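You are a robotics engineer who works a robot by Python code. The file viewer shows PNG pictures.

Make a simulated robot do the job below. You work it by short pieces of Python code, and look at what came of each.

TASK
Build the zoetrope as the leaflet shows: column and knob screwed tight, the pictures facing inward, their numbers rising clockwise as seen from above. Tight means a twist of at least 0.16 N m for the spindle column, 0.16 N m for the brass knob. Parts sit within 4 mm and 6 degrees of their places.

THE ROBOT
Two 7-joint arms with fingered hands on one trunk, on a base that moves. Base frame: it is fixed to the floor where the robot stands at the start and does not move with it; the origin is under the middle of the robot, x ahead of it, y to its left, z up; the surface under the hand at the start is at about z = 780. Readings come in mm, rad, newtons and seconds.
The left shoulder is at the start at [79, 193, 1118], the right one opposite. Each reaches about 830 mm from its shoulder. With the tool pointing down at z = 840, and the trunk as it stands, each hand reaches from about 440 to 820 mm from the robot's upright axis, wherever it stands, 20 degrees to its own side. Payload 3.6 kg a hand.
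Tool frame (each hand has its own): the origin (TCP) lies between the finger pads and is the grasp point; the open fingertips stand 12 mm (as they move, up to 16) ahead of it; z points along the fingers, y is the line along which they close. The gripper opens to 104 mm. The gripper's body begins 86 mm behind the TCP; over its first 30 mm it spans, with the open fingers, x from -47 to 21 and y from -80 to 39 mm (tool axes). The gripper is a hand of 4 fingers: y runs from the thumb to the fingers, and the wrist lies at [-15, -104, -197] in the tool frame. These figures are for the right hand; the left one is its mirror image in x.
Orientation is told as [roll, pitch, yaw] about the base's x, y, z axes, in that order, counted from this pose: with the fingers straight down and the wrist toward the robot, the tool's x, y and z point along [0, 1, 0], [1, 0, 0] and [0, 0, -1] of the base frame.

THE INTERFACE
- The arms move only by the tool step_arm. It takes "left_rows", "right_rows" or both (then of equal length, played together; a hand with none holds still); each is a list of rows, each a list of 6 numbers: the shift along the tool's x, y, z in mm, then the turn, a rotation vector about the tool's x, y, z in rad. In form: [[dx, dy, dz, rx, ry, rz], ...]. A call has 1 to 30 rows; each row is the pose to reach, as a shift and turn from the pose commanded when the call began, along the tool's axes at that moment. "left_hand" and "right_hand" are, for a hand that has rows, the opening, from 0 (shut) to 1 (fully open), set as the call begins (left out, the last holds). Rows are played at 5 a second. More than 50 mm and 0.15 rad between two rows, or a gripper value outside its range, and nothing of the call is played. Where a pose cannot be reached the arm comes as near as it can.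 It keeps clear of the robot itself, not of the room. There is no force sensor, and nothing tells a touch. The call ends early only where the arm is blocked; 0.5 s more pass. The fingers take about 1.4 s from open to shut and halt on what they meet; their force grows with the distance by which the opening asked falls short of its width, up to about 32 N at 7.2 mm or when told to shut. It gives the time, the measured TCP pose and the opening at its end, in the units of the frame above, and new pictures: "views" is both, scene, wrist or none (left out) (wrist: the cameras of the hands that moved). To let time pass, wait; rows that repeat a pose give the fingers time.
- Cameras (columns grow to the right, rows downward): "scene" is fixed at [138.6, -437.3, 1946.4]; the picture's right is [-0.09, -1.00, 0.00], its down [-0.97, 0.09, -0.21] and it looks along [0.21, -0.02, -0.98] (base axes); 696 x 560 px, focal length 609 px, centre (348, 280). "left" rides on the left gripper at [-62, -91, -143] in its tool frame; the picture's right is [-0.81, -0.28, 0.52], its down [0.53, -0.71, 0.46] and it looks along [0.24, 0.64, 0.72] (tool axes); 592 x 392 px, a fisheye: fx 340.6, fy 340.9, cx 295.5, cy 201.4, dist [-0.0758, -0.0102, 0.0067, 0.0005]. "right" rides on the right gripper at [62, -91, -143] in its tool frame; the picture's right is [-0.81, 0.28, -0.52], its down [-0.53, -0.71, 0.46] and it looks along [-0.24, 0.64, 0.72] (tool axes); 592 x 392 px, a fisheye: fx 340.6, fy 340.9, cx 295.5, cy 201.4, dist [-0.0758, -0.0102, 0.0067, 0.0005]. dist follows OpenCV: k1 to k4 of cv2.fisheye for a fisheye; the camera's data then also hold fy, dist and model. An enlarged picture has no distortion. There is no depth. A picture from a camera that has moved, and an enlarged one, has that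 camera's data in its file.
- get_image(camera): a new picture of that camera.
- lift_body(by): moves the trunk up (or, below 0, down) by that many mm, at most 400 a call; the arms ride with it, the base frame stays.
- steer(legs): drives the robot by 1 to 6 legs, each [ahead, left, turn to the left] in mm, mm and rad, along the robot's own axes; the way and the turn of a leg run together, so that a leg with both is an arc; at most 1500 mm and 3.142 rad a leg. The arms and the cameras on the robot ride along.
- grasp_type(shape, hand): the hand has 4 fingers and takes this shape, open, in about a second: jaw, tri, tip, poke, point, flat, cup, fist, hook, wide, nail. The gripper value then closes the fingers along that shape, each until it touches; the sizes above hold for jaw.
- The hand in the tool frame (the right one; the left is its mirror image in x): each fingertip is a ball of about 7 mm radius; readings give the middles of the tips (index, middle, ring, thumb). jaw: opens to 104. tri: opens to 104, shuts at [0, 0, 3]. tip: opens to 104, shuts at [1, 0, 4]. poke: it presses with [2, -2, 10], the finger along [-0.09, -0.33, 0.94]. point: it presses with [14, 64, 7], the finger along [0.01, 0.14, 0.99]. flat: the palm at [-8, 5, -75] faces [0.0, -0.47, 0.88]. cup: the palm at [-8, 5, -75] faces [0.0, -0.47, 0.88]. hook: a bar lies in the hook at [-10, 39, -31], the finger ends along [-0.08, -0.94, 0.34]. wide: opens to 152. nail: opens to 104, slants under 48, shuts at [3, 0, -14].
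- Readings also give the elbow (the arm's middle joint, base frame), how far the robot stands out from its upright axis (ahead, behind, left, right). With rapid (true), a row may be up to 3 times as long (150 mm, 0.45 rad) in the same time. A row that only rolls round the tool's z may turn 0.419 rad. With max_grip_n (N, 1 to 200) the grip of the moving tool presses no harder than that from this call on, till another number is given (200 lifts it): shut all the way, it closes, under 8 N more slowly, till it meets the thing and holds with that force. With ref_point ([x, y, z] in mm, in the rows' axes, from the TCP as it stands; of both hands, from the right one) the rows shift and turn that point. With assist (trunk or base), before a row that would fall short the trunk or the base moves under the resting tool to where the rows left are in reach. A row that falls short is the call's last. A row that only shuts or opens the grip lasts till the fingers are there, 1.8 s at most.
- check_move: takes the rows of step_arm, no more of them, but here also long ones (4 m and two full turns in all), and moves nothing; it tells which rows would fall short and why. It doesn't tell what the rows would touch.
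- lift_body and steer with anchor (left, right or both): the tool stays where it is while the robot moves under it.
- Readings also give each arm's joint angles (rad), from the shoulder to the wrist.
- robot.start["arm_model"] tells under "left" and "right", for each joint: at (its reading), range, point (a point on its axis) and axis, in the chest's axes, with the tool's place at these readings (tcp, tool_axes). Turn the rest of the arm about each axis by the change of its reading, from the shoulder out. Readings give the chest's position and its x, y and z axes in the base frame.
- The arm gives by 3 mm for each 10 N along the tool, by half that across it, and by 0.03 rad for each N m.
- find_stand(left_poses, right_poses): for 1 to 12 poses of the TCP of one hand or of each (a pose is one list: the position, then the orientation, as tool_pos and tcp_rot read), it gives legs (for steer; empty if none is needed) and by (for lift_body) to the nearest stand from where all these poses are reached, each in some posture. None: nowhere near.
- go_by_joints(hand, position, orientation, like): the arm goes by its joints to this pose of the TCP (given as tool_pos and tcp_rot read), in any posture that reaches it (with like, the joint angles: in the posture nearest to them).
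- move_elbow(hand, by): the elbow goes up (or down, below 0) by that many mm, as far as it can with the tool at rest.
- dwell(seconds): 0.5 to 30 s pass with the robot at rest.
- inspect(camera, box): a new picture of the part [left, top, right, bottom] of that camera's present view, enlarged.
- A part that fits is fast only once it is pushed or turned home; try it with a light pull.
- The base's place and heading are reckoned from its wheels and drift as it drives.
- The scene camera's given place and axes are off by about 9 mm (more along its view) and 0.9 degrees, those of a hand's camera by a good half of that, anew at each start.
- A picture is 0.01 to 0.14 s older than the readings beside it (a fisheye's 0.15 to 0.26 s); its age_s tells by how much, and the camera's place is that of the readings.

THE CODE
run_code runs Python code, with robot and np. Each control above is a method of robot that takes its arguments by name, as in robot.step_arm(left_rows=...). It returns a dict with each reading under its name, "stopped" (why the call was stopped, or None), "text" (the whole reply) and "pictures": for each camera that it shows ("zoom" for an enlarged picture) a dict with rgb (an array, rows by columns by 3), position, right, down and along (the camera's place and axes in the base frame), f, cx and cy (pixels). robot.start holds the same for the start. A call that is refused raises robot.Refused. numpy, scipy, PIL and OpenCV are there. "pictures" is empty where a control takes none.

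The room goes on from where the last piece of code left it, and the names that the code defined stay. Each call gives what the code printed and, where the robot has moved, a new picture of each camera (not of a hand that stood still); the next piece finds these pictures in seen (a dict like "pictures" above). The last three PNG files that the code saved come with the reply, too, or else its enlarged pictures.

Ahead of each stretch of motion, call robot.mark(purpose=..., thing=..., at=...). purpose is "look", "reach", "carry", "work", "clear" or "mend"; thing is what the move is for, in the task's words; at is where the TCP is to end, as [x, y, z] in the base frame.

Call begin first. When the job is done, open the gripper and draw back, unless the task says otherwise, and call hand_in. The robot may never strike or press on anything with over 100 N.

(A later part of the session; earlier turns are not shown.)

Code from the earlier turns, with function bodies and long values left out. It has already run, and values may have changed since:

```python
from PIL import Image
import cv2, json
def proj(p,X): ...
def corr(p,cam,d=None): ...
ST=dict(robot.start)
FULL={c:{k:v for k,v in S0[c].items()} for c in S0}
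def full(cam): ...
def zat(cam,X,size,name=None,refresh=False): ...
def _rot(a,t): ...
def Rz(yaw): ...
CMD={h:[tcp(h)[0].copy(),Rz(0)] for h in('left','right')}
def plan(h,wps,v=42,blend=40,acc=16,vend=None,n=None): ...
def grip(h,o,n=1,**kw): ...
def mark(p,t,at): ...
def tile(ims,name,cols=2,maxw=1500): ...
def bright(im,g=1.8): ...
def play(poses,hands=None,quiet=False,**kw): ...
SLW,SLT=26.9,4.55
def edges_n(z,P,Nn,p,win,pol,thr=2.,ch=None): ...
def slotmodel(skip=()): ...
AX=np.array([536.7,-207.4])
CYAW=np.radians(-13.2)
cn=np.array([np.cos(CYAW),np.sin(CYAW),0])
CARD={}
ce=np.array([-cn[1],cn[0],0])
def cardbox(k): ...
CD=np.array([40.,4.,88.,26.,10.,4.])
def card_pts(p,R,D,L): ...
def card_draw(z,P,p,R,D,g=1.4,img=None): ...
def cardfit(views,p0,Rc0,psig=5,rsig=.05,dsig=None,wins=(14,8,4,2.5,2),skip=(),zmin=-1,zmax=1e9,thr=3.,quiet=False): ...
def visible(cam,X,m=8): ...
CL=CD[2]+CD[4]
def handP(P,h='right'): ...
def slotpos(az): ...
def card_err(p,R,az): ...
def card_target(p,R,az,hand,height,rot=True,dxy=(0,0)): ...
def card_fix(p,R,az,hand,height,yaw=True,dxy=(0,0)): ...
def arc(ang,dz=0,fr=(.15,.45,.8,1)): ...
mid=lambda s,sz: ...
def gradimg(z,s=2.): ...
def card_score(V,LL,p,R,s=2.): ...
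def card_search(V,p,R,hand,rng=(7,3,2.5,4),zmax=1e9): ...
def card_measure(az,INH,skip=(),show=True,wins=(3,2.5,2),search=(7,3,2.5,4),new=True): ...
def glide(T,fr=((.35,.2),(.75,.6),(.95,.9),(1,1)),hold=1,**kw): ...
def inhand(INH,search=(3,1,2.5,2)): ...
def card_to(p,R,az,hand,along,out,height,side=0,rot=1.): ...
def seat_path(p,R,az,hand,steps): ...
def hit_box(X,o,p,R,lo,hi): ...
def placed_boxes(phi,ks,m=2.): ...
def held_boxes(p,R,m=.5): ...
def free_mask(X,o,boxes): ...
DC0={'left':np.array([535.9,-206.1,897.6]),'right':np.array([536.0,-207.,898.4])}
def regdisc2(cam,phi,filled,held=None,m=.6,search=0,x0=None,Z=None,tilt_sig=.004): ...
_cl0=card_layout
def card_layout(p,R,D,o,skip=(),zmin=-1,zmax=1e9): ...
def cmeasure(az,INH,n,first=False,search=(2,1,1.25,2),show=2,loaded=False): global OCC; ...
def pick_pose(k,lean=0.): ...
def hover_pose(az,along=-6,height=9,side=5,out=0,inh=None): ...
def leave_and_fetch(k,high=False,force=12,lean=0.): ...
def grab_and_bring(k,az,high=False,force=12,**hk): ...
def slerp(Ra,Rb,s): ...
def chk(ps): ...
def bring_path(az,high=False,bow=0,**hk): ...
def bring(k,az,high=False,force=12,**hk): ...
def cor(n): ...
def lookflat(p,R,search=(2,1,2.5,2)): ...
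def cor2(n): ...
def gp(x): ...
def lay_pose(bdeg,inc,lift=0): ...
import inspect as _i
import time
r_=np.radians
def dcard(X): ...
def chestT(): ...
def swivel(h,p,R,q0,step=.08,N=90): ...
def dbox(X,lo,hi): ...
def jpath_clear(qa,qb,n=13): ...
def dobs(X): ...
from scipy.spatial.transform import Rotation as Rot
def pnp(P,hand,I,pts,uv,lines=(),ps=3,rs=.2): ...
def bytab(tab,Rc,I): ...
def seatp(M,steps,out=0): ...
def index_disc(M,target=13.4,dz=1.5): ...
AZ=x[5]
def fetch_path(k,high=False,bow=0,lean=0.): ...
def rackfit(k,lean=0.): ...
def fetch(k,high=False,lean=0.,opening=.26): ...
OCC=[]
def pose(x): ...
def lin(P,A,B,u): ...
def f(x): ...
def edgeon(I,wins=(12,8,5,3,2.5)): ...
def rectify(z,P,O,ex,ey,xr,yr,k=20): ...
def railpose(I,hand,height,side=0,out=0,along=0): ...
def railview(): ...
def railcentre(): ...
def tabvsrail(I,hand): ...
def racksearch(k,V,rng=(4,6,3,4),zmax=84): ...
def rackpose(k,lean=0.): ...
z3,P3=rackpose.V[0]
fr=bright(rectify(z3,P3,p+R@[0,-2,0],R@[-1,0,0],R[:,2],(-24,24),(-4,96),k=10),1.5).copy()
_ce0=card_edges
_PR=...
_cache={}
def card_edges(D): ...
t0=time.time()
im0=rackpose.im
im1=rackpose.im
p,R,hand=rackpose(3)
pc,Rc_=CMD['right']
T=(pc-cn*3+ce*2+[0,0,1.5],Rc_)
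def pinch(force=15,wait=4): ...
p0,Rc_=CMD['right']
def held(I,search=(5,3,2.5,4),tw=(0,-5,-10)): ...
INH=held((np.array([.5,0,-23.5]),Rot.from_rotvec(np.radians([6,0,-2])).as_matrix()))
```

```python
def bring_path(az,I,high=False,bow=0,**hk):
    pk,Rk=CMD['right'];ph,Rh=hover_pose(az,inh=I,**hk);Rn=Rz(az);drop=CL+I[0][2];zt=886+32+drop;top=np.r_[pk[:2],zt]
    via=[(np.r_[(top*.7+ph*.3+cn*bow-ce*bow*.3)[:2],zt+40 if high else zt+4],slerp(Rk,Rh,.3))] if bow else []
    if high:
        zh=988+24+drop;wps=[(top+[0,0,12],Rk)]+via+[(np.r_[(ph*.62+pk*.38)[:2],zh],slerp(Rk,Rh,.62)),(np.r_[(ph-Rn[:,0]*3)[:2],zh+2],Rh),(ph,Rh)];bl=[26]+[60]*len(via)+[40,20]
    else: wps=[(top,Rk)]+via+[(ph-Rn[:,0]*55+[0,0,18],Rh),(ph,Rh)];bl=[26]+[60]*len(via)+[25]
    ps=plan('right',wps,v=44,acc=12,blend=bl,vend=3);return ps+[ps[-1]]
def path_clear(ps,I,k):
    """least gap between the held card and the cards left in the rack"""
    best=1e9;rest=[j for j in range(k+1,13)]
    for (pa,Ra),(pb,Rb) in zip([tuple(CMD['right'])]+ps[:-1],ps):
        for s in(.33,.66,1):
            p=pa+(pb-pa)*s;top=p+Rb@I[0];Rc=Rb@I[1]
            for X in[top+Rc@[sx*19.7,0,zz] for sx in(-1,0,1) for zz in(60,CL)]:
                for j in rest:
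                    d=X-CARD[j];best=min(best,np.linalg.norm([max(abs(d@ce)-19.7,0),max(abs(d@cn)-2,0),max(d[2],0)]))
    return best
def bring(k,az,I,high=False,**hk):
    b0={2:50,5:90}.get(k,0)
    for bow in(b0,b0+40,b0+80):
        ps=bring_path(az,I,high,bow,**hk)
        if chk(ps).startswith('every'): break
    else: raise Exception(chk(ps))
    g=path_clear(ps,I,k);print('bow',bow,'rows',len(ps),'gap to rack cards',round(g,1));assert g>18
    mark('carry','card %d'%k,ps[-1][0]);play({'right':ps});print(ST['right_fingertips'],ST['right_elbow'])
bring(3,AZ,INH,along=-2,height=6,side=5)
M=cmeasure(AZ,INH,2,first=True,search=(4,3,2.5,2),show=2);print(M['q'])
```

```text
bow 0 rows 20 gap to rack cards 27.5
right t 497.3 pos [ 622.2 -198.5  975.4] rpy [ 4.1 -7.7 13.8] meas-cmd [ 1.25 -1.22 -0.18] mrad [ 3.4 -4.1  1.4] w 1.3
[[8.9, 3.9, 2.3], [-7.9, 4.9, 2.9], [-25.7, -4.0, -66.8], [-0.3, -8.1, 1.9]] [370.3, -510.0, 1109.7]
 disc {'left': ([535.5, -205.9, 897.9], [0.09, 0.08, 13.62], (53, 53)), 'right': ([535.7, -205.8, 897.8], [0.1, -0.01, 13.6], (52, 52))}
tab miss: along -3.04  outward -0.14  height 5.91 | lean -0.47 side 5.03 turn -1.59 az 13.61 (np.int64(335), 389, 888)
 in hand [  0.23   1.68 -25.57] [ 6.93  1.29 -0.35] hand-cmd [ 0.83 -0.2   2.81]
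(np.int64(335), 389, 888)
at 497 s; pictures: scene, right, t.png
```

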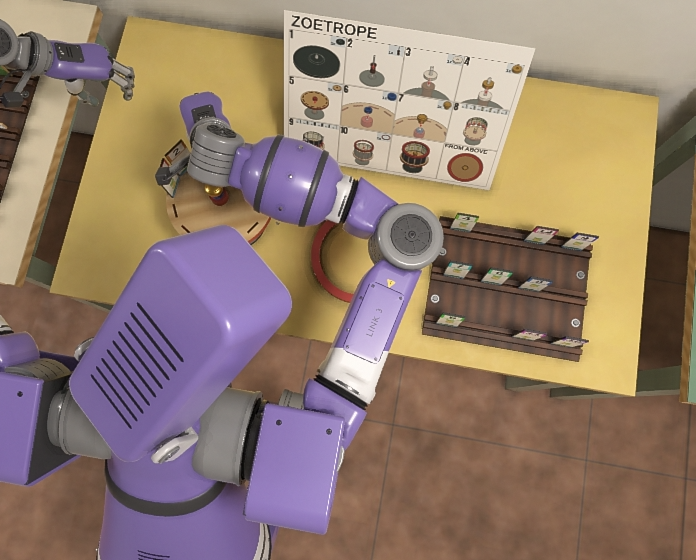

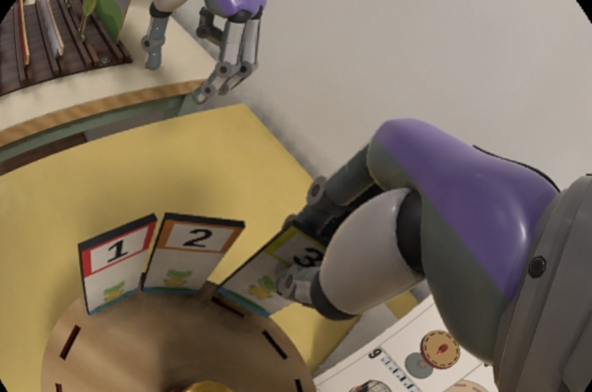

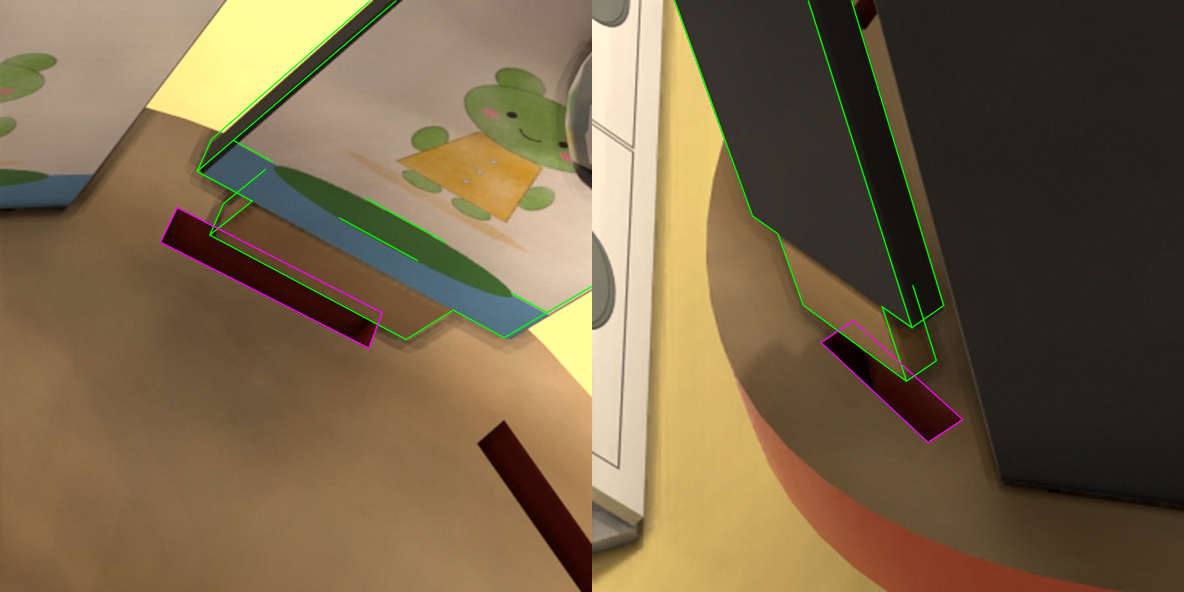

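```python
def corner(M):
    X=M['p']+M['R']@[-12.9,0,CL];d=Rz(M['az']).T@(X-slotpos(M['az']));return np.array([d[0]+13.45,d[1],-d[2]])  # room to the slot's end, radial miss, height
def meas(M,n,**kw):
    kw.setdefault('search',None);M2=cmeasure(M['az'],M['inh'],n,show=2,**kw)
    if M2['q'][0]<.72*M2['q'][1] or M2['q'][0]<200:
        print('  poor fit',M2['q']);kw['search']=(5,3,2.5,4);M2=cmeasure(M['az'],M['inh'],n,show=2,first=True,**kw)
    print('  corner',corner(M2).round(2),M2['q']);return M2
def enter(M,n,side=5,maxit=5,along=1.2):
    lift=12.9*np.sin(np.radians(side))
    for it in range(maxit):
        c=corner(M)
        if c[2]<-.6 and abs(c[1])<.4 and c[0]>0: return M,True
        if c[2]>2.5: hc=.8
        elif abs(c[1])>.55 or c[0]<.2: hc=max(min(c[2],.4),-.4)
        else: hc=-1.4
        al=along if(c[2]>2.5 or c[0]<.8 or c[0]>3) else M['e'][0]
        big=c[2]>2.5;T=card_to(M['p'],M['R'],M['az'],M['hand'],al,0 if big else M['e'][1]-c[1],hc+(lift if big else M['e'][2]-c[2]),side=side,rot=1 if big else 0)
        glide(T,fr=((.5,.3),(.9,.75),(1,1)) if big else((1,.35),(1,1)),hold=1 if big else 0,quiet=True)
        M=meas(M,n)
        if M['q'][0]<.7*M['q'][1]: return M,False
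    c=corner(M);return M,bool(c[2]<-.6 and abs(c[1])<.4 and c[0]>0)
mark('work','card 3',CMD['right'][0]+[0,4,-16])
M,ok=enter(M,2);print(ok)
```

```text
disc {'left': ([535.6, -205.7, 897.8], [0.13, 0.12, 13.62], (46, 46)), 'right': ([536.4, -207.1, 898.4], [-0.1, -0.04, 13.67], (50, 50))}
tab miss: along 1.24  outward 0.82  height 3.48 | lean -0.79 side 4.70 turn -2.40 az 13.64 (np.int64(366), 417, 870)
 in hand [  0.41   0.75 -25.74] [ 6.18  1.33 -2.7 ] hand-cmd [1.28 0.24 4.34]
  corner [1.85 1.36 2.43] (np.int64(366), 417, 870)
 disc {'left': ([535.5, -205.8, 897.9], [0.08, 0.09, 13.64], (49, 50)), 'right': ([535.4, -207.0, 898.5], [-0.06, -0.03, 13.57], (40, 40))}
tab miss: along 1.17  outward -0.85  height 1.35 | lean -0.72 side 4.74 turn -2.48 az 13.60 (np.int64(335), 385, 838)
 in hand [  0.47   0.58 -25.88] [ 6.03  1.35 -2.73] hand-cmd [ 1.23 -0.01  4.1 ]
  corner [ 1.78 -0.29  0.29] (np.int64(335), 385, 838)
 disc {'left': ([536.4, -204.7, 898.9], [0.3, 0.39, 13.85], (44, 47)), 'right': ([535.0, -207.0, 898.1], [-0.06, -0.01, 13.9], (40, 40))}
tab miss: along 1.82  outward -1.75  height -0.56 | lean -0.85 side 4.82 turn -3.11 az 13.88 (np.int64(105), 139, 748)
 in hand [  0.42   0.84 -26.59] [ 6.06  1.51 -3.67] hand-cmd [-0.4   0.59  3.12]
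  poor fit (np.int64(105), 139, 748)
 disc {'left': ([535.3, -206.2, 897.8], [-0.1, 0.22, 13.9], (40, 40)), 'right': ([535.0, -207.0, 898.1], [-0.13, -0.01, 13.9], (42, 42))}
tab miss: along 2.45  outward 0.16  height -0.53 | lean -2.00 side 5.73 turn 0.27 az 13.90 (np.int64(267), 325, 794)
 in hand [ -0.37   0.52 -26.48] [ 4.83  2.17 -0.28] hand-cmd [-0.41  0.51  3.16]
  corner [ 3.06  0.12 -1.82] (np.int64(267), 325, 794)
True
at 500 s; pictures: scene, right, t.png
```

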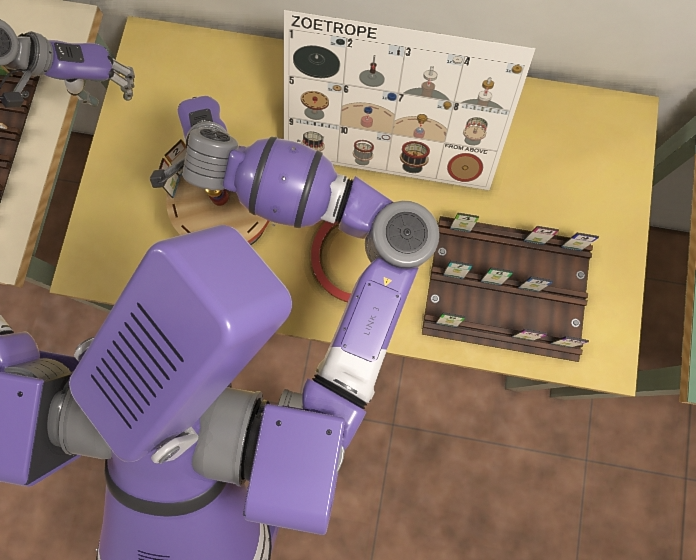

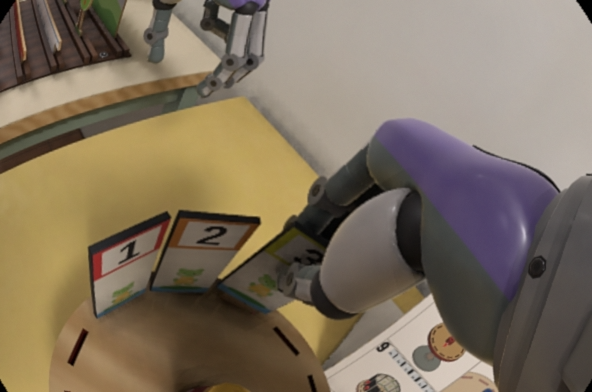

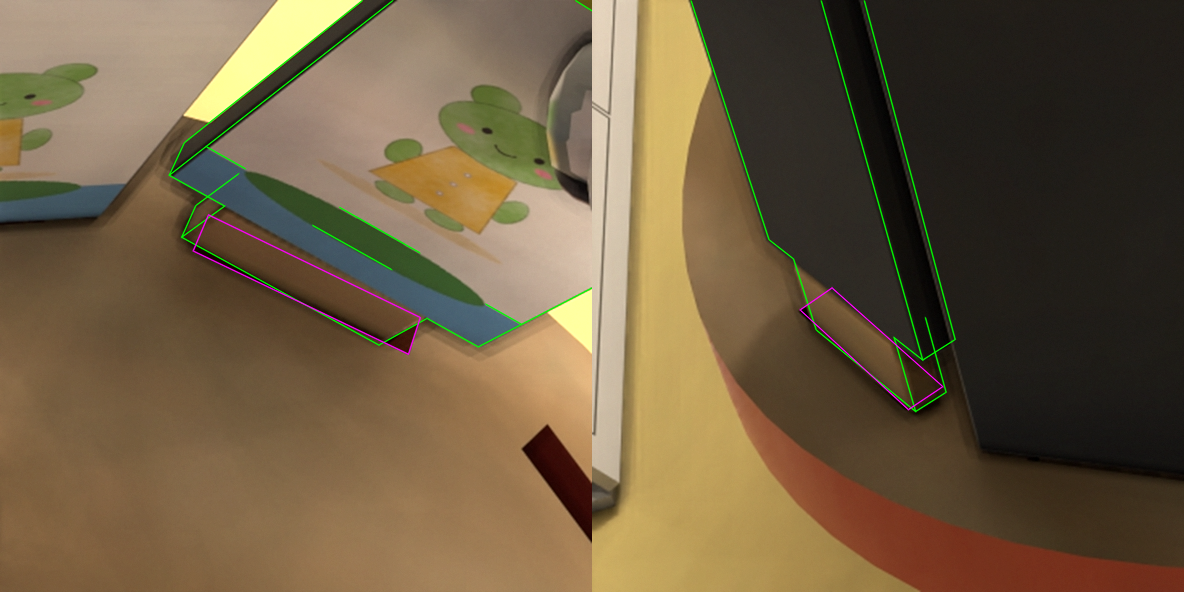

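```python
def seat(M,n):
    h0=M['e'][2];s0=M['rv'][1]
    ps=seatp(M,[(-.6,h0,s0),(-1.3,h0-.3,s0),(-1.2,-2.2,s0*.9),(-1.1,-4.4,s0*.65),(-.9,-7,s0*.35),(-.8,-9.6,s0*.1),(-.8,-11.9,0),(-.8,-11.9,0)])
    play({'right':ps},quiet=True)
    return meas(M,n,search=(3,2,1.25,4),loaded=True)
M=seat(M,2);print(ST['right_fingertips'])
```

```text
disc {'left': ([535.2, -206.3, 898.0], [-0.5, 1.13, 13.25], (44, 44)), 'right': ([536.0, -208.0, 898.9], [-0.68, 0.44, 13.22], (40, 40))}
tab miss: along 0.00  outward -0.43  height -9.76 | lean 0.75 side -0.66 turn -1.00 az 13.24 (np.int64(208), 240, 646)
 in hand [  0.41   0.82 -26.73] [ 5.97  1.01 -0.53] hand-cmd [0.24 1.12 5.03]
  corner [ 0.55 -0.21 -9.62] (np.int64(208), 240, 646)
[[7.5, 4.3, 2.9], [-8.0, 4.6, 2.9], [-25.7, -4.0, -66.8], [0.0, -6.2, 2.0]]
at 502 s; pictures: scene, right, t.png
```

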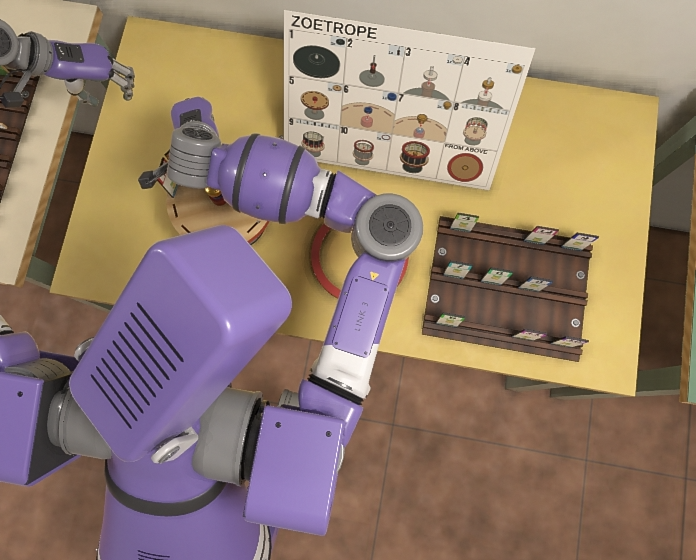

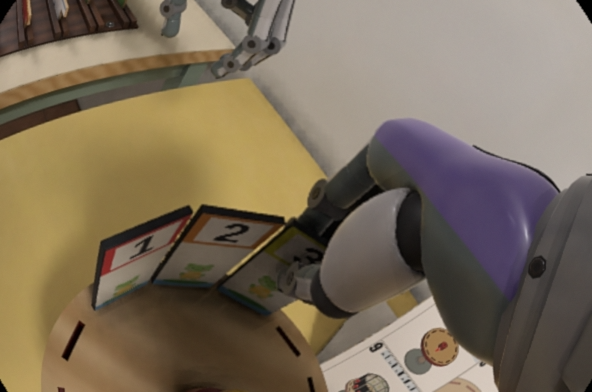

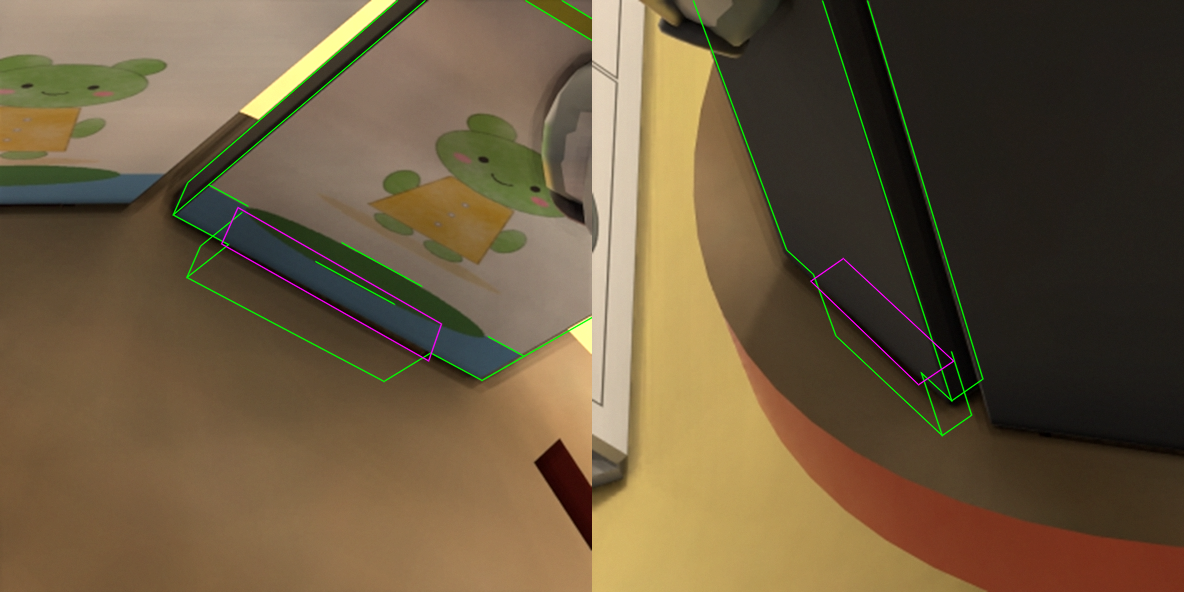

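```python
INH0=(np.array([.5,1.2,-26.]),Rot.from_rotvec(np.radians([6.5,0,0])).as_matrix())
def pick_pose(k,lean=0.):
    Rc=Rz(CYAW)@_rot((1,0,0),np.radians(lean));Rh=Rc@INH0[1].T;return CARD[k]-Rh@INH0[0]-[0,0,2.]-cn*1.8+ce*1.2,Rh
def release(k):
    p_,R_=CMD['right'];mark('clear','card %d'%k,np.r_[p_[:2],1024]);grip('right',.24,quiet=True)
def fetch(k,high=False,lean=0.,opening=None):
    b0={2:30,5:70}.get(k,0)
    for bow in(b0,b0+40,b0+80):
        ps=fetch_path(k,high,bow,lean)[:-1]
        if chk(ps).startswith('every'): break
    else: raise Exception(chk(ps))
    mark('reach','card %d'%k,ps[-1][0]);play({'right':ps},quiet=True);print('elbow',ST['right_elbow'],'rows',len(ps))
    global OCC
    OCC=[];p,R,hand=rackpose(k);return (hand[1].T@(p-hand[0]),hand[1].T@R)
def station(n,az=13.4):
    full('left');x,Z=regdisc2('left',r_(az),tuple(range(1,n+1)),None,search=6);print('disc',x[:3],np.degrees(x[3:]),regdisc2.q)
    z=zat('left',slotpos(r_(55))+[0,0,42],140);station.im=bright(z['rgb'],1.5);return x[5]
index_disc(M,dz=2.2);release(3)
I=fetch(4);AZ=station(3);tile([rackpose.im,station.im],'u',2)
```

```text
elbow [70.6, -675.9, 1097.1] rows 18
card 4 off [ 1.2 -1.7  0.3] rot [0.19 0.09 0.18] (np.int64(175), 188, 249) in hand [ -0.37   0.65 -24.  ] [6.29 0.23 1.03]
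disc [ 535.64 -206.55  897.46] [ 0.1   0.03 13.32] (39, 39)
at 509 s; pictures: scene, right, u.png
```

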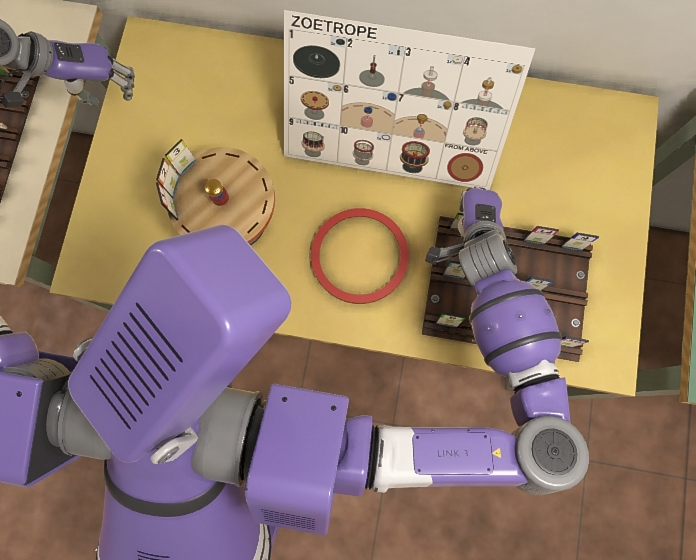

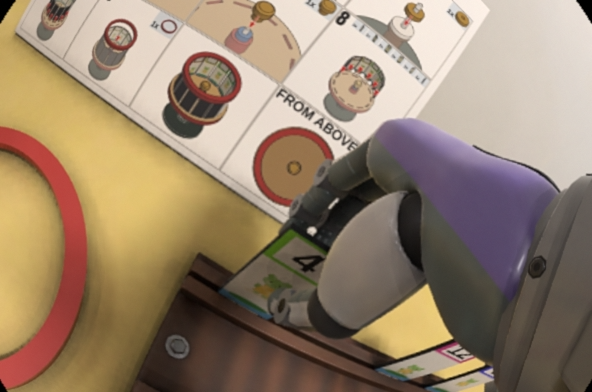

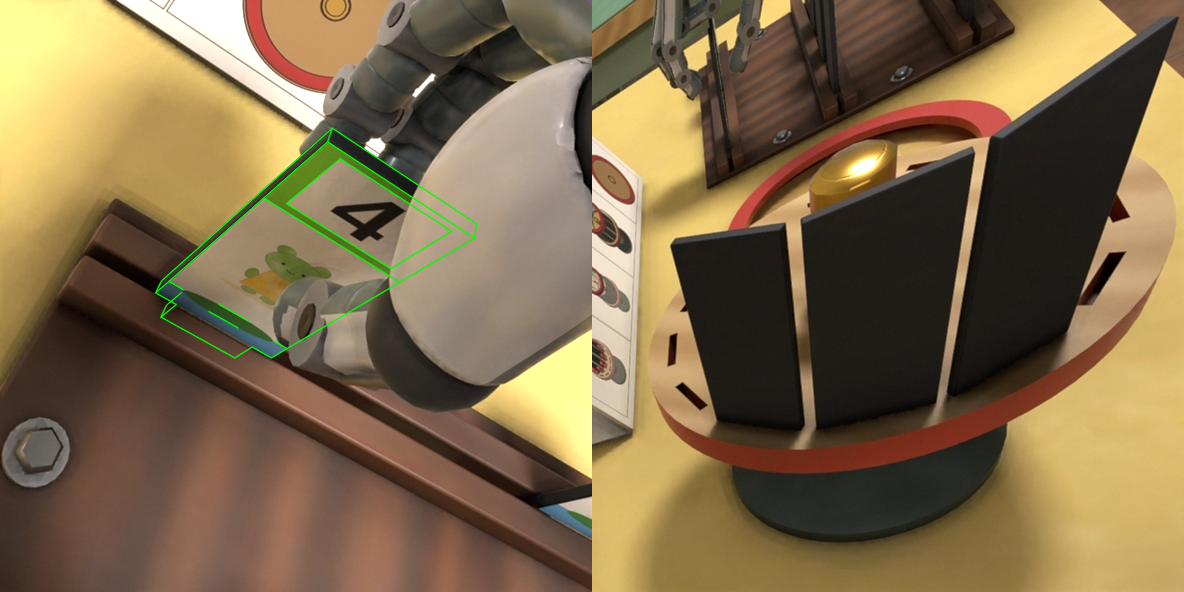

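```python
def take(k,I,force=15):
    pinch(force,2);p0,Rc_=CMD['right'];mark('carry','card %d'%k,p0+[0,0,24])
    play({'right':[(p0+[0,0,d],Rc_) for d in(2,8,16,24)]},quiet=True);print('lifted ',ST['right_fingertips'])
    I2=held(I);rv=np.degrees(Rot.from_matrix(I2[1]).as_rotvec())
    assert held.q[0]>130 and abs(rv[2])<7 and I2[0][2]<-18,'grip not as expected'
    return I2
INH=take(4,I);im0=held.im
bring(4,AZ,INH,along=-1,height=5,side=5)
M=cmeasure(AZ,INH,3,first=True,search=(4,3,2.5,2),show=2);print(M['q'],corner(M))
```

```text
closed  [[9.0, 4.5, 3.4], [-9.5, 6.1, 2.7], [-24.6, -7.1, -57.1], [0.2, -9.2, 2.0]]
settled [[9.4, 3.9, 3.7], [-9.5, 6.1, 2.7], [-24.7, -4.7, -62.2], [0.2, -9.2, 2.0]]
lifted  [[9.4, 3.9, 3.7], [-9.5, 6.1, 2.7], [-25.7, -4.4, -65.4], [0.2, -9.2, 2.0]]
in hand [  0.35  -0.29 -25.99] [ 6.03 -1.44 -1.51] (np.int64(184), 198, 290)
bow 0 rows 19 gap to rack cards 90.0
right t 516.9 pos [ 620.5 -196.1  975. ] rpy [ 6.6 -6.1 11.2] meas-cmd [-1.29 -0.86  0.28] mrad [ 1.4 -3.7 -0.6] w 1.3
[[8.3, 3.0, 4.1], [-10.0, 4.5, 3.2], [-24.5, -3.4, -65.5], [-0.5, -8.6, 2.1]] [376.3, -507.4, 1091.9]
 disc {'left': ([535.5, -206.6, 897.6], [0.14, 0.03, 13.29], (15, 15)), 'right': ([536.6, -206.1, 898.1], [0.03, -0.01, 13.35], (25, 25))}
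tab miss: along -2.29  outward -2.33  height 4.99 | lean 0.56 side 6.44 turn -3.64 az 13.32 (np.int64(329), 361, 856)
 in hand [ -1.12   0.73 -25.15] [ 6.78  0.46 -4.44] hand-cmd [ 0.04 -1.98  3.21]
(np.int64(329), 361, 856) [-1.64 -1.52  3.54]
at 517 s; pictures: scene, right, t.png
```

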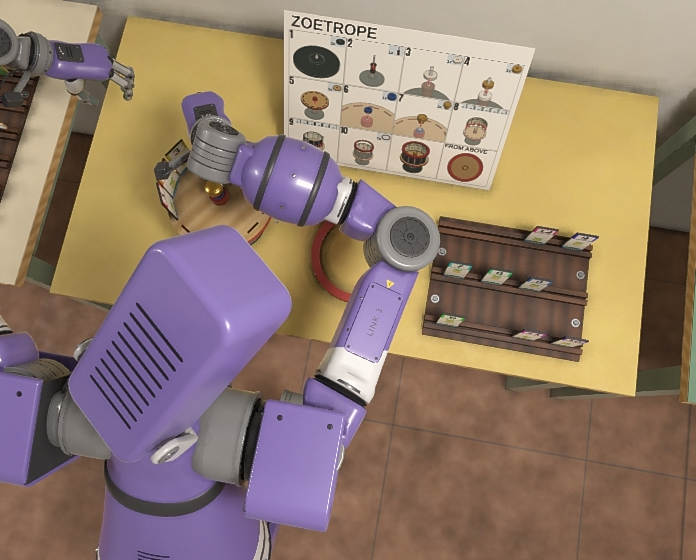

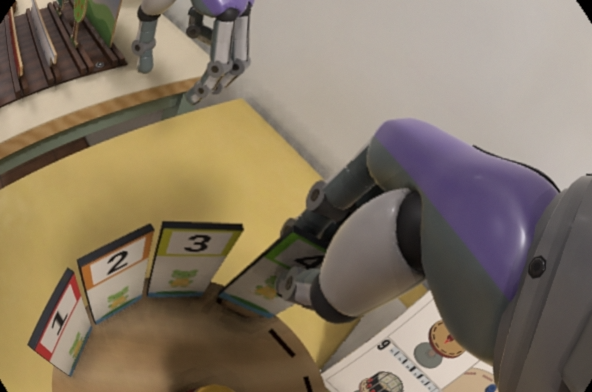

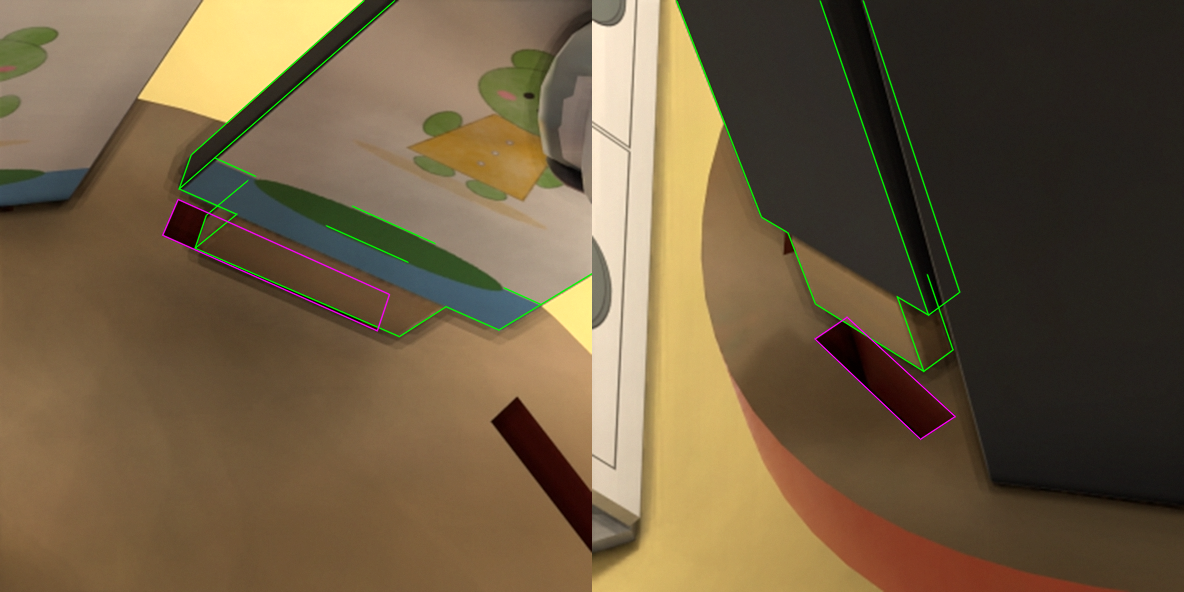

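```python
src=_i.getsource(regdisc2).replace('(y[:3]-x0_[:3])/1.5','(y[:3]-x0_[:3])/DSIG[cam]');DSIG={'left':.3,'right':1.5};_src_regdisc2=src;exec(src)
DC0['left']=np.array([535.35,-206.05,897.8])
mark('work','card 4',CMD['right'][0]+[2,4,-15])
M,ok=enter(M,3);print(ok)
```

```text
disc {'left': ([535.6, -206.0, 897.8], [-0.01, 0.03, 13.32], (3, 3)), 'right': ([536.6, -207.6, 899.5], [-0.01, -0.02, 13.35], (24, 24))}
tab miss: along 2.36  outward -0.21  height 1.39 | lean 0.41 side 4.80 turn -0.36 az 13.34 (np.int64(206), 256, 850)
 in hand [ -2.42   0.66 -25.45] [ 6.79  0.25 -4.64] hand-cmd [-0.09  0.94  2.51]
  corner [ 2.96 -0.13  0.32] (np.int64(206), 256, 850)
 disc {'left': ([535.3, -206.0, 897.8], [-0.0, 0.0, 12.46], (0, 0)), 'right': ([536.4, -207.5, 897.9], [0.02, 0.01, 13.25], (28, 28))}
tab miss: along 1.55  outward 0.52  height 1.45 | lean 0.29 side 4.74 turn 0.42 az 12.85 (np.int64(188), 223, 858)
 in hand [ -3.16   0.63 -25.36] [ 6.65  0.13 -3.85] hand-cmd [0.46 0.33 4.45]
  poor fit (np.int64(188), 223, 858)
 disc {'left': ([535.3, -206.1, 897.8], [0.0, 0.0, 7.34], (0, 0)), 'right': ([536.4, -207.6, 897.8], [0.01, 0.01, 13.24], (28, 28))}
tab miss: along 4.09  outward 0.52  height 1.66 | lean 0.36 side 4.96 turn -0.73 az 10.29 (np.int64(226), 255, 816)
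 in hand [ -1.02   0.69 -25.28] [ 6.78  0.42 -4.99] hand-cmd [ 1.15 -3.51  4.51]
  corner [4.69 0.68 0.54] (np.int64(226), 255, 816)
 disc {'left': ([535.4, -206.0, 897.8], [0.0, 0.0, 4.56], (1, 1)), 'right': ([537.7, -207.6, 897.9], [0.02, 0.0, 13.34], (24, 24))}
tab miss: along 4.14  outward -0.36  height 0.66 | lean 0.66 side 5.25 turn -2.48 az 8.95 (np.int64(120), 162, 746)
 in hand [  1.41   0.76 -25.3 ] [ 7.09  0.72 -6.74] hand-cmd [ 1.56 -5.43  3.38]
  poor fit (np.int64(120), 162, 746)
 disc {'left': ([535.3, -206.0, 897.8], [0.0, 0.0, 4.29], (0, 0)), 'right': ([537.9, -207.7, 897.5], [0.01, 0.02, 13.31], (26, 27))}
tab miss: along 0.68  outward 1.05  height 2.01 | lean 0.16 side 4.86 turn -0.42 az 8.80 (np.int64(132), 168, 862)
 in hand [ -1.47   1.67 -26.45] [ 6.51  0.22 -4.7 ] hand-cmd [ 1.37 -5.46  3.81]
  corner [1.28 1.14 0.92] (np.int64(132), 168, 862)
 disc {'left': ([535.6, -206.0, 897.8], [-0.01, 0.03, 13.32], (3, 3)), 'right': ([535.5, -206.1, 897.9], [0.01, 0.02, 13.37], (17, 17))}
tab miss: along -5.42  outward 0.01  height 0.57 | lean -0.40 side 5.49 turn 1.91 az 13.34 (np.int64(64), 95, 890)
 in hand [ -5.86   1.17 -26.17] [ 6.08  0.78 -2.36] hand-cmd [ 0.88 -1.57  3.48]
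  poor fit (np.int64(64), 95, 890)
 disc {'left': ([535.4, -206.0, 897.8], [0.0, 0.0, 2.8], (0, 0)), 'right': ([535.4, -206.0, 898.2], [0.0, -0.0, 13.29], (17, 17))}
tab miss: along -0.13  outward -0.20  height -3.60 | lean 1.13 side 6.53 turn -2.81 az 8.05 (np.int64(142), 174, 722)
 in hand [ -2.51   3.17 -21.52] [ 7.82  2.01 -6.86] hand-cmd [ 1.84 -9.47  3.21]
  corner [ 0.52  0.41 -5.08] (np.int64(142), 174, 722)
 disc {'left': ([535.3, -206.1, 897.8], [0.0, 0.0, 5.65], (0, 0)), 'right': ([536.0, -207.6, 898.1], [0.0, -0.01, 13.38], (25, 25))}
tab miss: along 3.36  outward 0.34  height -0.32 | lean 1.01 side 6.18 turn -2.04 az 9.51 (np.int64(178), 209, 772)
 in hand [ -2.43   2.87 -21.95] [ 7.54  1.63 -6.21] hand-cmd [ 2.15 -4.48  2.5 ]
  poor fit (np.int64(178), 209, 772)
 disc {'left': ([535.4, -206.1, 897.8], [0.0, -0.0, 9.14], (0, 0)), 'right': ([535.6, -207.4, 898.6], [-0.02, -0.02, -0.04], (6, 6))}
tab miss: along 24.22  outward -2.68  height -0.79 | lean 1.80 side 6.95 turn -14.19 az 4.55 (np.int64(64), 86, 574)
 in hand [ -2.53   2.78 -21.83] [ 7.48  2.45 -4.9 ] hand-cmd [-0.09  7.85  1.98]
  corner [25.25  0.45 -2.38] (np.int64(64), 86, 574)
False
at 521 s; pictures: scene, right, t.png
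```

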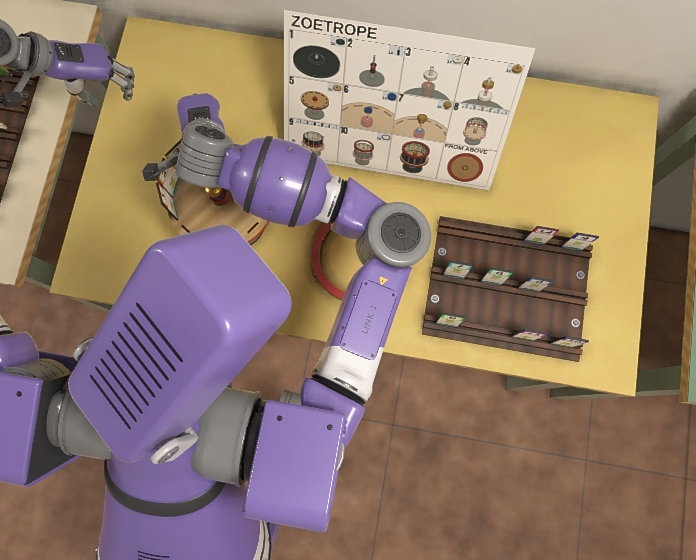

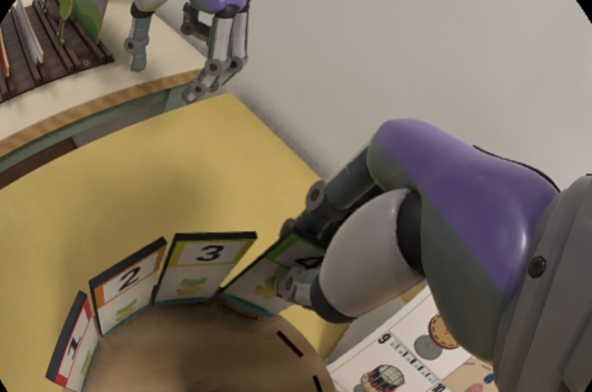

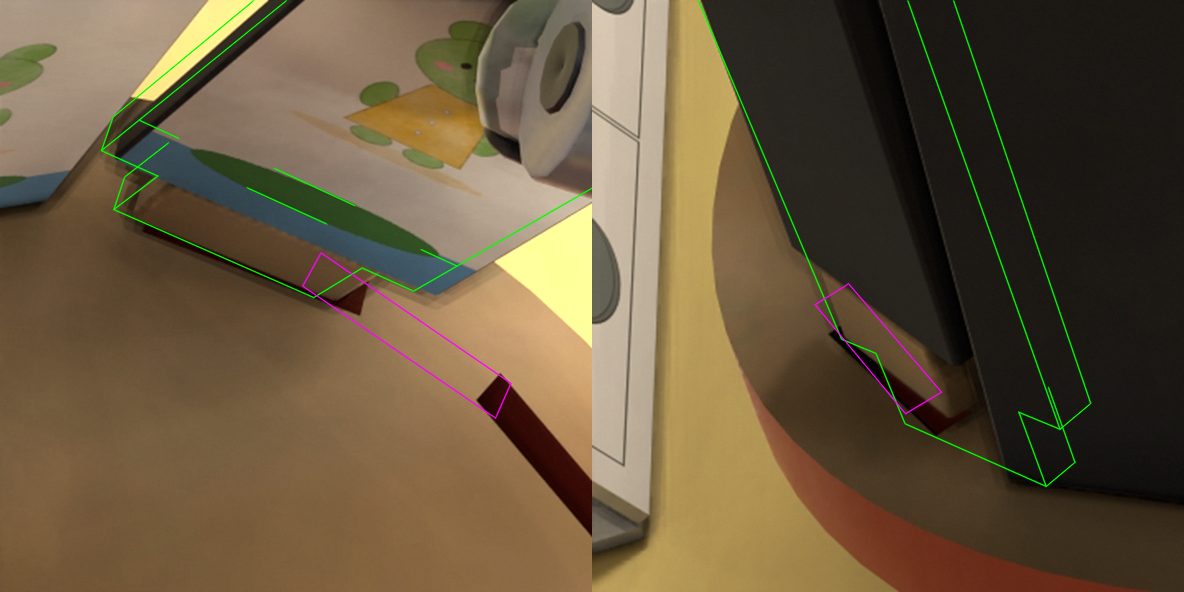

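```python
CC=np.r_[AX,898.];_rv=lambda v:Rot.from_rotvec(v).as_matrix()
def camadj(P,cam,d):
    W=_rv(d[3:]);q=dict(P);q['position']=CC+W@(P['position']-DC0[cam])+d[:3]
    for k in('right','down','along'): q[k]=W@P[k]
    return q
def nbpose(phi,j,v):
    a=phi+np.radians(30*j);Rn=Rz(a);R=Rn@_rv(v[3:]);return slotpos(a)+Rn@v[:3]-R@[0,0,89.9],R
def local_pts(p,R,o,zmin=-1,zmax=1e9,skip=()):
    L=_cl0(p,R,CD,o,skip,zmin,zmax)
    if len(L)==0: return np.zeros((0,3)),np.zeros((0,3)),np.zeros((0,3))
    X,(N,T)=card_pts(np.zeros(3),np.eye(3),CD,L);return X,N,T
def cbox(p,R,m): return (p,R,np.array([-19.72-m,-2-m,-m]),np.array([19.72+m,2+m,89.4+m]))
def inview(z,P,X,m=6):
    if len(X)==0: return np.zeros(0,bool)
    uv=np.atleast_2d(proj(P,X));H,W=z['rgb'].shape[:2];return (uv[:,0]>m)&(uv[:,0]<W-m)&(uv[:,1]>m)&(uv[:,1]<H-m)
def escore(z,P,X,T,s):
    uv=np.atleast_2d(proj(P,X));t=np.atleast_2d(proj(P,X+T*.1))-uv;t/=np.linalg.norm(t,axis=1)[:,None]
    gx,gy=gradimg(z,s);H,W=gx.shape[:2];ok=(uv[:,0]>2)&(uv[:,0]<W-3)&(uv[:,1]>2)&(uv[:,1]<H-3);i,j=np.round(uv[ok,1]).astype(int),np.round(uv[ok,0]).astype(int)
    return np.minimum(np.linalg.norm(-gx[i,j]*t[ok,1:2]+gy[i,j]*t[ok,0:1],axis=1),.8).sum()
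NSIG=np.r_[.3,.18,.15,np.radians([2,1.2,.7])]
def measure(az,I,n,NB=None,search=(3,2,1.25,2),loaded=False,dphi=1.5,show=True,holding=True):
    global OCC
    filled=list(range(1,n+1));nb=[j for j in(1,2,3,11,10) if j in filled];SP,SN,STt,SK=slotmodel(filled);t0=time.time()
    for c_ in('right','left'): full(c_)
    known=NB is not None;NB={j:np.array(NB[j]) if known and j in NB else np.zeros(6) for j in nb};NB0={j:v.copy() for j,v in NB.items()}
    D={'left':np.zeros(6),'right':np.zeros(6)};phi=az;Pf={c:corr(FULL[c],c) for c in D}
    def handpose(dr): return handP(camadj(Pf['right'],'right',dr))
    h=handpose(D['right']);p=h[0]+h[1]@I[0];R=h[1]@I[1];S=slotpos(phi);tb=p+R@[0,0,CL-5];tb=(tb+S)/2 if tb[2]<925 else tb
    Z=[('right',zat('right',p+R@[0,0,48],110),['H']),('right',zat('right',tb,58),['H','S']),('left',zat('left',tb+[0,0,35],110),['H']),('left',zat('left',tb,70),['H','S',1])]
    for j in(1,2,3,11,10):
        X=slotpos(phi+np.radians(30*j))+[0,0,6 if j in nb else 0]
        if visible('right',X,4): Z.append(('right',zat('right',X,60),[j] if j in nb else ['S']))
    if 2 in nb: Z.append(('left',zat('left',slotpos(phi+np.radians(48))+[0,0,8],85),[1,2]))
    Z=[(c,z,corr(z,c),o) for c,z,o in Z]
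    V=[(z,camadj(P,c,D[c])) for c,z,P,o in Z[:2]];OCC=[(CC-[0,0,50],np.eye(3),np.array([-1,-1,-1.]),np.array([1,1,1.]))]
    if search: p,R=card_search(V,p,R,h,search)
    p,R,_=cardfit(V,p,R,psig=1,rsig=.03,wins=(4,3,2.5),thr=2);OCC=[];I1=(h[1].T@(p-h[0]),h[1].T@R)
    def unpack(x):
        Dd={'left':x[1:7],'right':x[7:13]};h=handpose(Dd['right']);po={'H':(h[0]+h[1]@(I1[0]+x[13:16]),h[1]@I1[1]@_rv(x[16:19])),'S':(CC,_rot((0,0,1),x[0]))}
        for i,j in enumerate(nb): po[j]=nbpose(x[0],j,x[19+6*i:25+6*i])
        return Dd,po,h
    def layout(x,m):
        Dd,po,h=unpack(x);out=[]
        for vi,(c,z,P,objs) in enumerate(Z):
            Pc=camadj(P,c,Dd[c]);o=Pc['position']
            for k in objs:
                if k not in po: continue
                if k=='S': X,N,T=SP+[0,0,.05],SN,STt
                elif k=='H': X,N,T=local_pts(*po[k],o)
                else: X,N,T=local_pts(*po[k],o,zmin=62,zmax=89.45,skip=('tabside',))
                if len(X)==0: continue
                Xw=po[k][0]+X@po[k][1].T
                bx=[cbox(*(po[j] if j in po else nbpose(x[0],j,np.zeros(6))),(m if j in po else 2) if j!=k else -.3) for j in filled]+[(CC,np.eye(3),np.array([-16,-16,0]),np.array([16,16,59]))]
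                bx+=held_boxes(*po['H'],m) if k!='H' else [cbox(*po['H'],-.3)]
                ok=free_mask(Xw,o,bx)&inview(z,Pc,Xw)&((Xw[:,2]>898.2)|(k=='S'))
                if ok.sum()>1: out.append((vi,k,X[ok],N[ok],T[ok]))
        return out
    x=np.r_[phi,np.zeros(18),np.concatenate([NB[j] for j in nb]) if nb else []];x0=x.copy()
    def score(x,Lay,cam,s):
        Dd,po,h=unpack(x);return sum(escore(Z[vi][1],camadj(Z[vi][2],cam,Dd[cam]),po[k][0]+X@po[k][1].T,T@po[k][1].T,s)*(2 if k=='S' else 1) for vi,k,X,N,T in Lay if Z[vi][0]==cam and k!='H')
    Lay=layout(x,2.)
    def best(cands,cam,s): return max(cands,key=lambda y:score(y,Lay,cam,s))
    def var(x,idx,d): y=x.copy();y[idx]+=d;return y
    x=best([var(x,[0],np.radians(a)) for a in np.arange(-dphi,dphi+.01,.15)],'left',3.)
    x=best([var(x,[7,8],[a,b]) for a in np.arange(-3.5,3.51,.5) for b in np.arange(-3.5,3.51,.5)],'right',3.5)
    x=best([var(x,[7,8,9],[a,b,c]) for a in(-.6,-.3,0,.3,.6) for b in(-.6,-.3,0,.3,.6) for c in(-1.5,0,1.5)],'right',2.5)
    ts=.02 if loaded else .001
    sig=np.r_[.05,[.12]*3,ts,ts,.0005,[1.5]*3,max(ts,.004),max(ts,.004),.004,[1.]*3,[.03]*3,np.tile(NSIG*(.5 if known else 1),len(nb))]
    for w in(9,6,4,2.5,2):
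        Lay=layout(x,1.2 if w>4 else .5);Dd,po,h=unpack(x)
        E=[edges_n(Z[vi][1],po[k][0]+X@po[k][1].T,(N@po[k][1].T,T@po[k][1].T),camadj(Z[vi][2],Z[vi][0],Dd[Z[vi][0]]),min(w,3) if k=='H' and Z[vi][0]=='right' else w,1 if k=='S' else 0,thr=3 if k=='S' else 2) for vi,k,X,N,T in Lay]
        def f(y):
            Dd,po,h=unpack(y);Pc=[camadj(P,c,Dd[c]) for c,z,P,o in Z]
            return np.concatenate([np.sum((np.atleast_2d(proj(Pc[vi],po[k][0]+X@po[k][1].T))-e[0])*e[1],1)[e[2]] for (vi,k,X,N,T),e in zip(Lay,E)])
        fs=max(.6,w/4)
        for _ in range(4):
            r=f(x);J=np.array([(f(var(x,[i],[1e-3*min(sig[i],1)]))-r)/(1e-3*min(sig[i],1)) for i in range(len(x))]).T if _%2==0 else J
            wt=1/(1+(r/fs)**2)/.8**2;A=(J.T*wt)@J+np.diag(1/sig**2);x=x-np.linalg.solve(A,(J.T*wt)@r+(x-x0)/sig**2)
    r=f(x);Dd,po,h=unpack(x);phi=x[0];p,R=po['H'];Q={};i0=0
    for (vi,k,X,N,T),e in zip(Lay,E):
        m=e[2].sum();key=Z[vi][0][0]+('H' if k=='H' else 'S' if k=='S' else 'N');a=Q.setdefault(key,[0,0]);a[0]+=int((np.abs(r[i0:i0+m])<1.1).sum());a[1]+=len(X);i0+=m
    Rn=Rz(phi);e=Rn.T@(p+R@[0,0,CL]-slotpos(phi));rv=np.degrees(Rot.from_matrix(Rn.T@R).as_rotvec());I2=(h[1].T@(p-h[0]),h[1].T@R)
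    M=dict(p=p,R=R,az=phi,hand=h,inh=I2,e=e*[1,1,-1],rv=rv,Q=Q,NB={j:x[19+6*i:25+6*i] for i,j in enumerate(nb)},D=Dd)
    M['ok']=Q.get('rH',[0])[0]>150 and Q.get('lH',[0])[0]>25 and Q.get('rN',[0])[0]+Q.get('rS',[0])[0]>50
    print('az %.2f tab'%np.degrees(phi),M['e'].round(2),'rot',rv.round(1),'corner',corner(M).round(2),'ok' if M['ok'] else 'POOR',Q)
    print('   in hand',I2[0].round(1),np.degrees(Rot.from_matrix(I2[1]).as_rotvec()).round(1),'hand-cmd',(h[0]-CMD['right'][0]).round(1),'cam',Dd['right'][:3].round(1),'tilt',np.degrees(Dd['left'][3:5]).round(2),'%.0fs'%(time.time()-t0))
    ims=[]
    for vi,(c,z,P,objs) in enumerate(Z):
        Pc=camadj(P,c,Dd[c]);im=np.ascontiguousarray(bright(z['rgb'],1.4))
        if 'H' in objs: im=card_draw(z,Pc,p,R,CD,img=im)
        if 'S' in objs: cv2.polylines(im,[np.int32(np.round(proj(Pc,slotpos(phi)+np.array([(i*SLW/2,j*SLT/2,0) for i,j in((1,1),(1,-1),(-1,-1),(-1,1))])@Rn.T)*16))],True,(255,0,255),1,cv2.LINE_AA,4)
        for v2,k,X,N,T in Lay:
            if v2==vi and k!='H':
                for u in np.atleast_2d(proj(Pc,po[k][0]+X@po[k][1].T)): cv2.circle(im,(int(u[0]*16),int(u[1]*16)),20,(0,255,255),-1,cv2.LINE_AA,4)
        ims.append(im)
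    measure.ims=ims
    if show: tile(ims if show=='all' else [ims[1],ims[3]],'t',3 if show=='all' else 2)
    return M
Ig=(np.array([-1.1,.73,-25.2]),Rot.from_rotvec(np.radians([6.8,.5,-4.4])).as_matrix())
M=measure(r_(13.32),Ig,3,search=(4,3,2.5,4),show='all');print({j:(v[:3].round(2),np.degrees(v[3:]).round(1)) for j,v in M['NB'].items()})
```

```text
az 13.60 tab [ 2.81 -0.39  2.94] rot [-1.5  5.6 -1. ] corner [ 3.42 -0.15  1.68] ok {'rH': [226, 391], 'rS': [19, 47], 'lH': [83, 189], 'lS': [9, 10], 'lN': [43, 64], 'rN': [110, 147]}
   in hand [ -0.8  -0.3 -26.2] [ 6.3  0.7 -5.4] hand-cmd [0.3 0.4 1.9] cam [ 0.8  0.6 -2.3] tilt [-0.04  0.12] 21s
tile scale 0.8446
{1: (array([0.23, 0.35, 0.15]), array([-1. ,  0.8, -1.1])), 2: (array([ 0.08, -0.01, -0.04]), array([-1.5, -0.3, -0.3])), 3: (array([-0.2 ,  0.18, -0.02]), array([-0.5, -0.1,  0.7]))}
at 521 s; pictures: t.png
```

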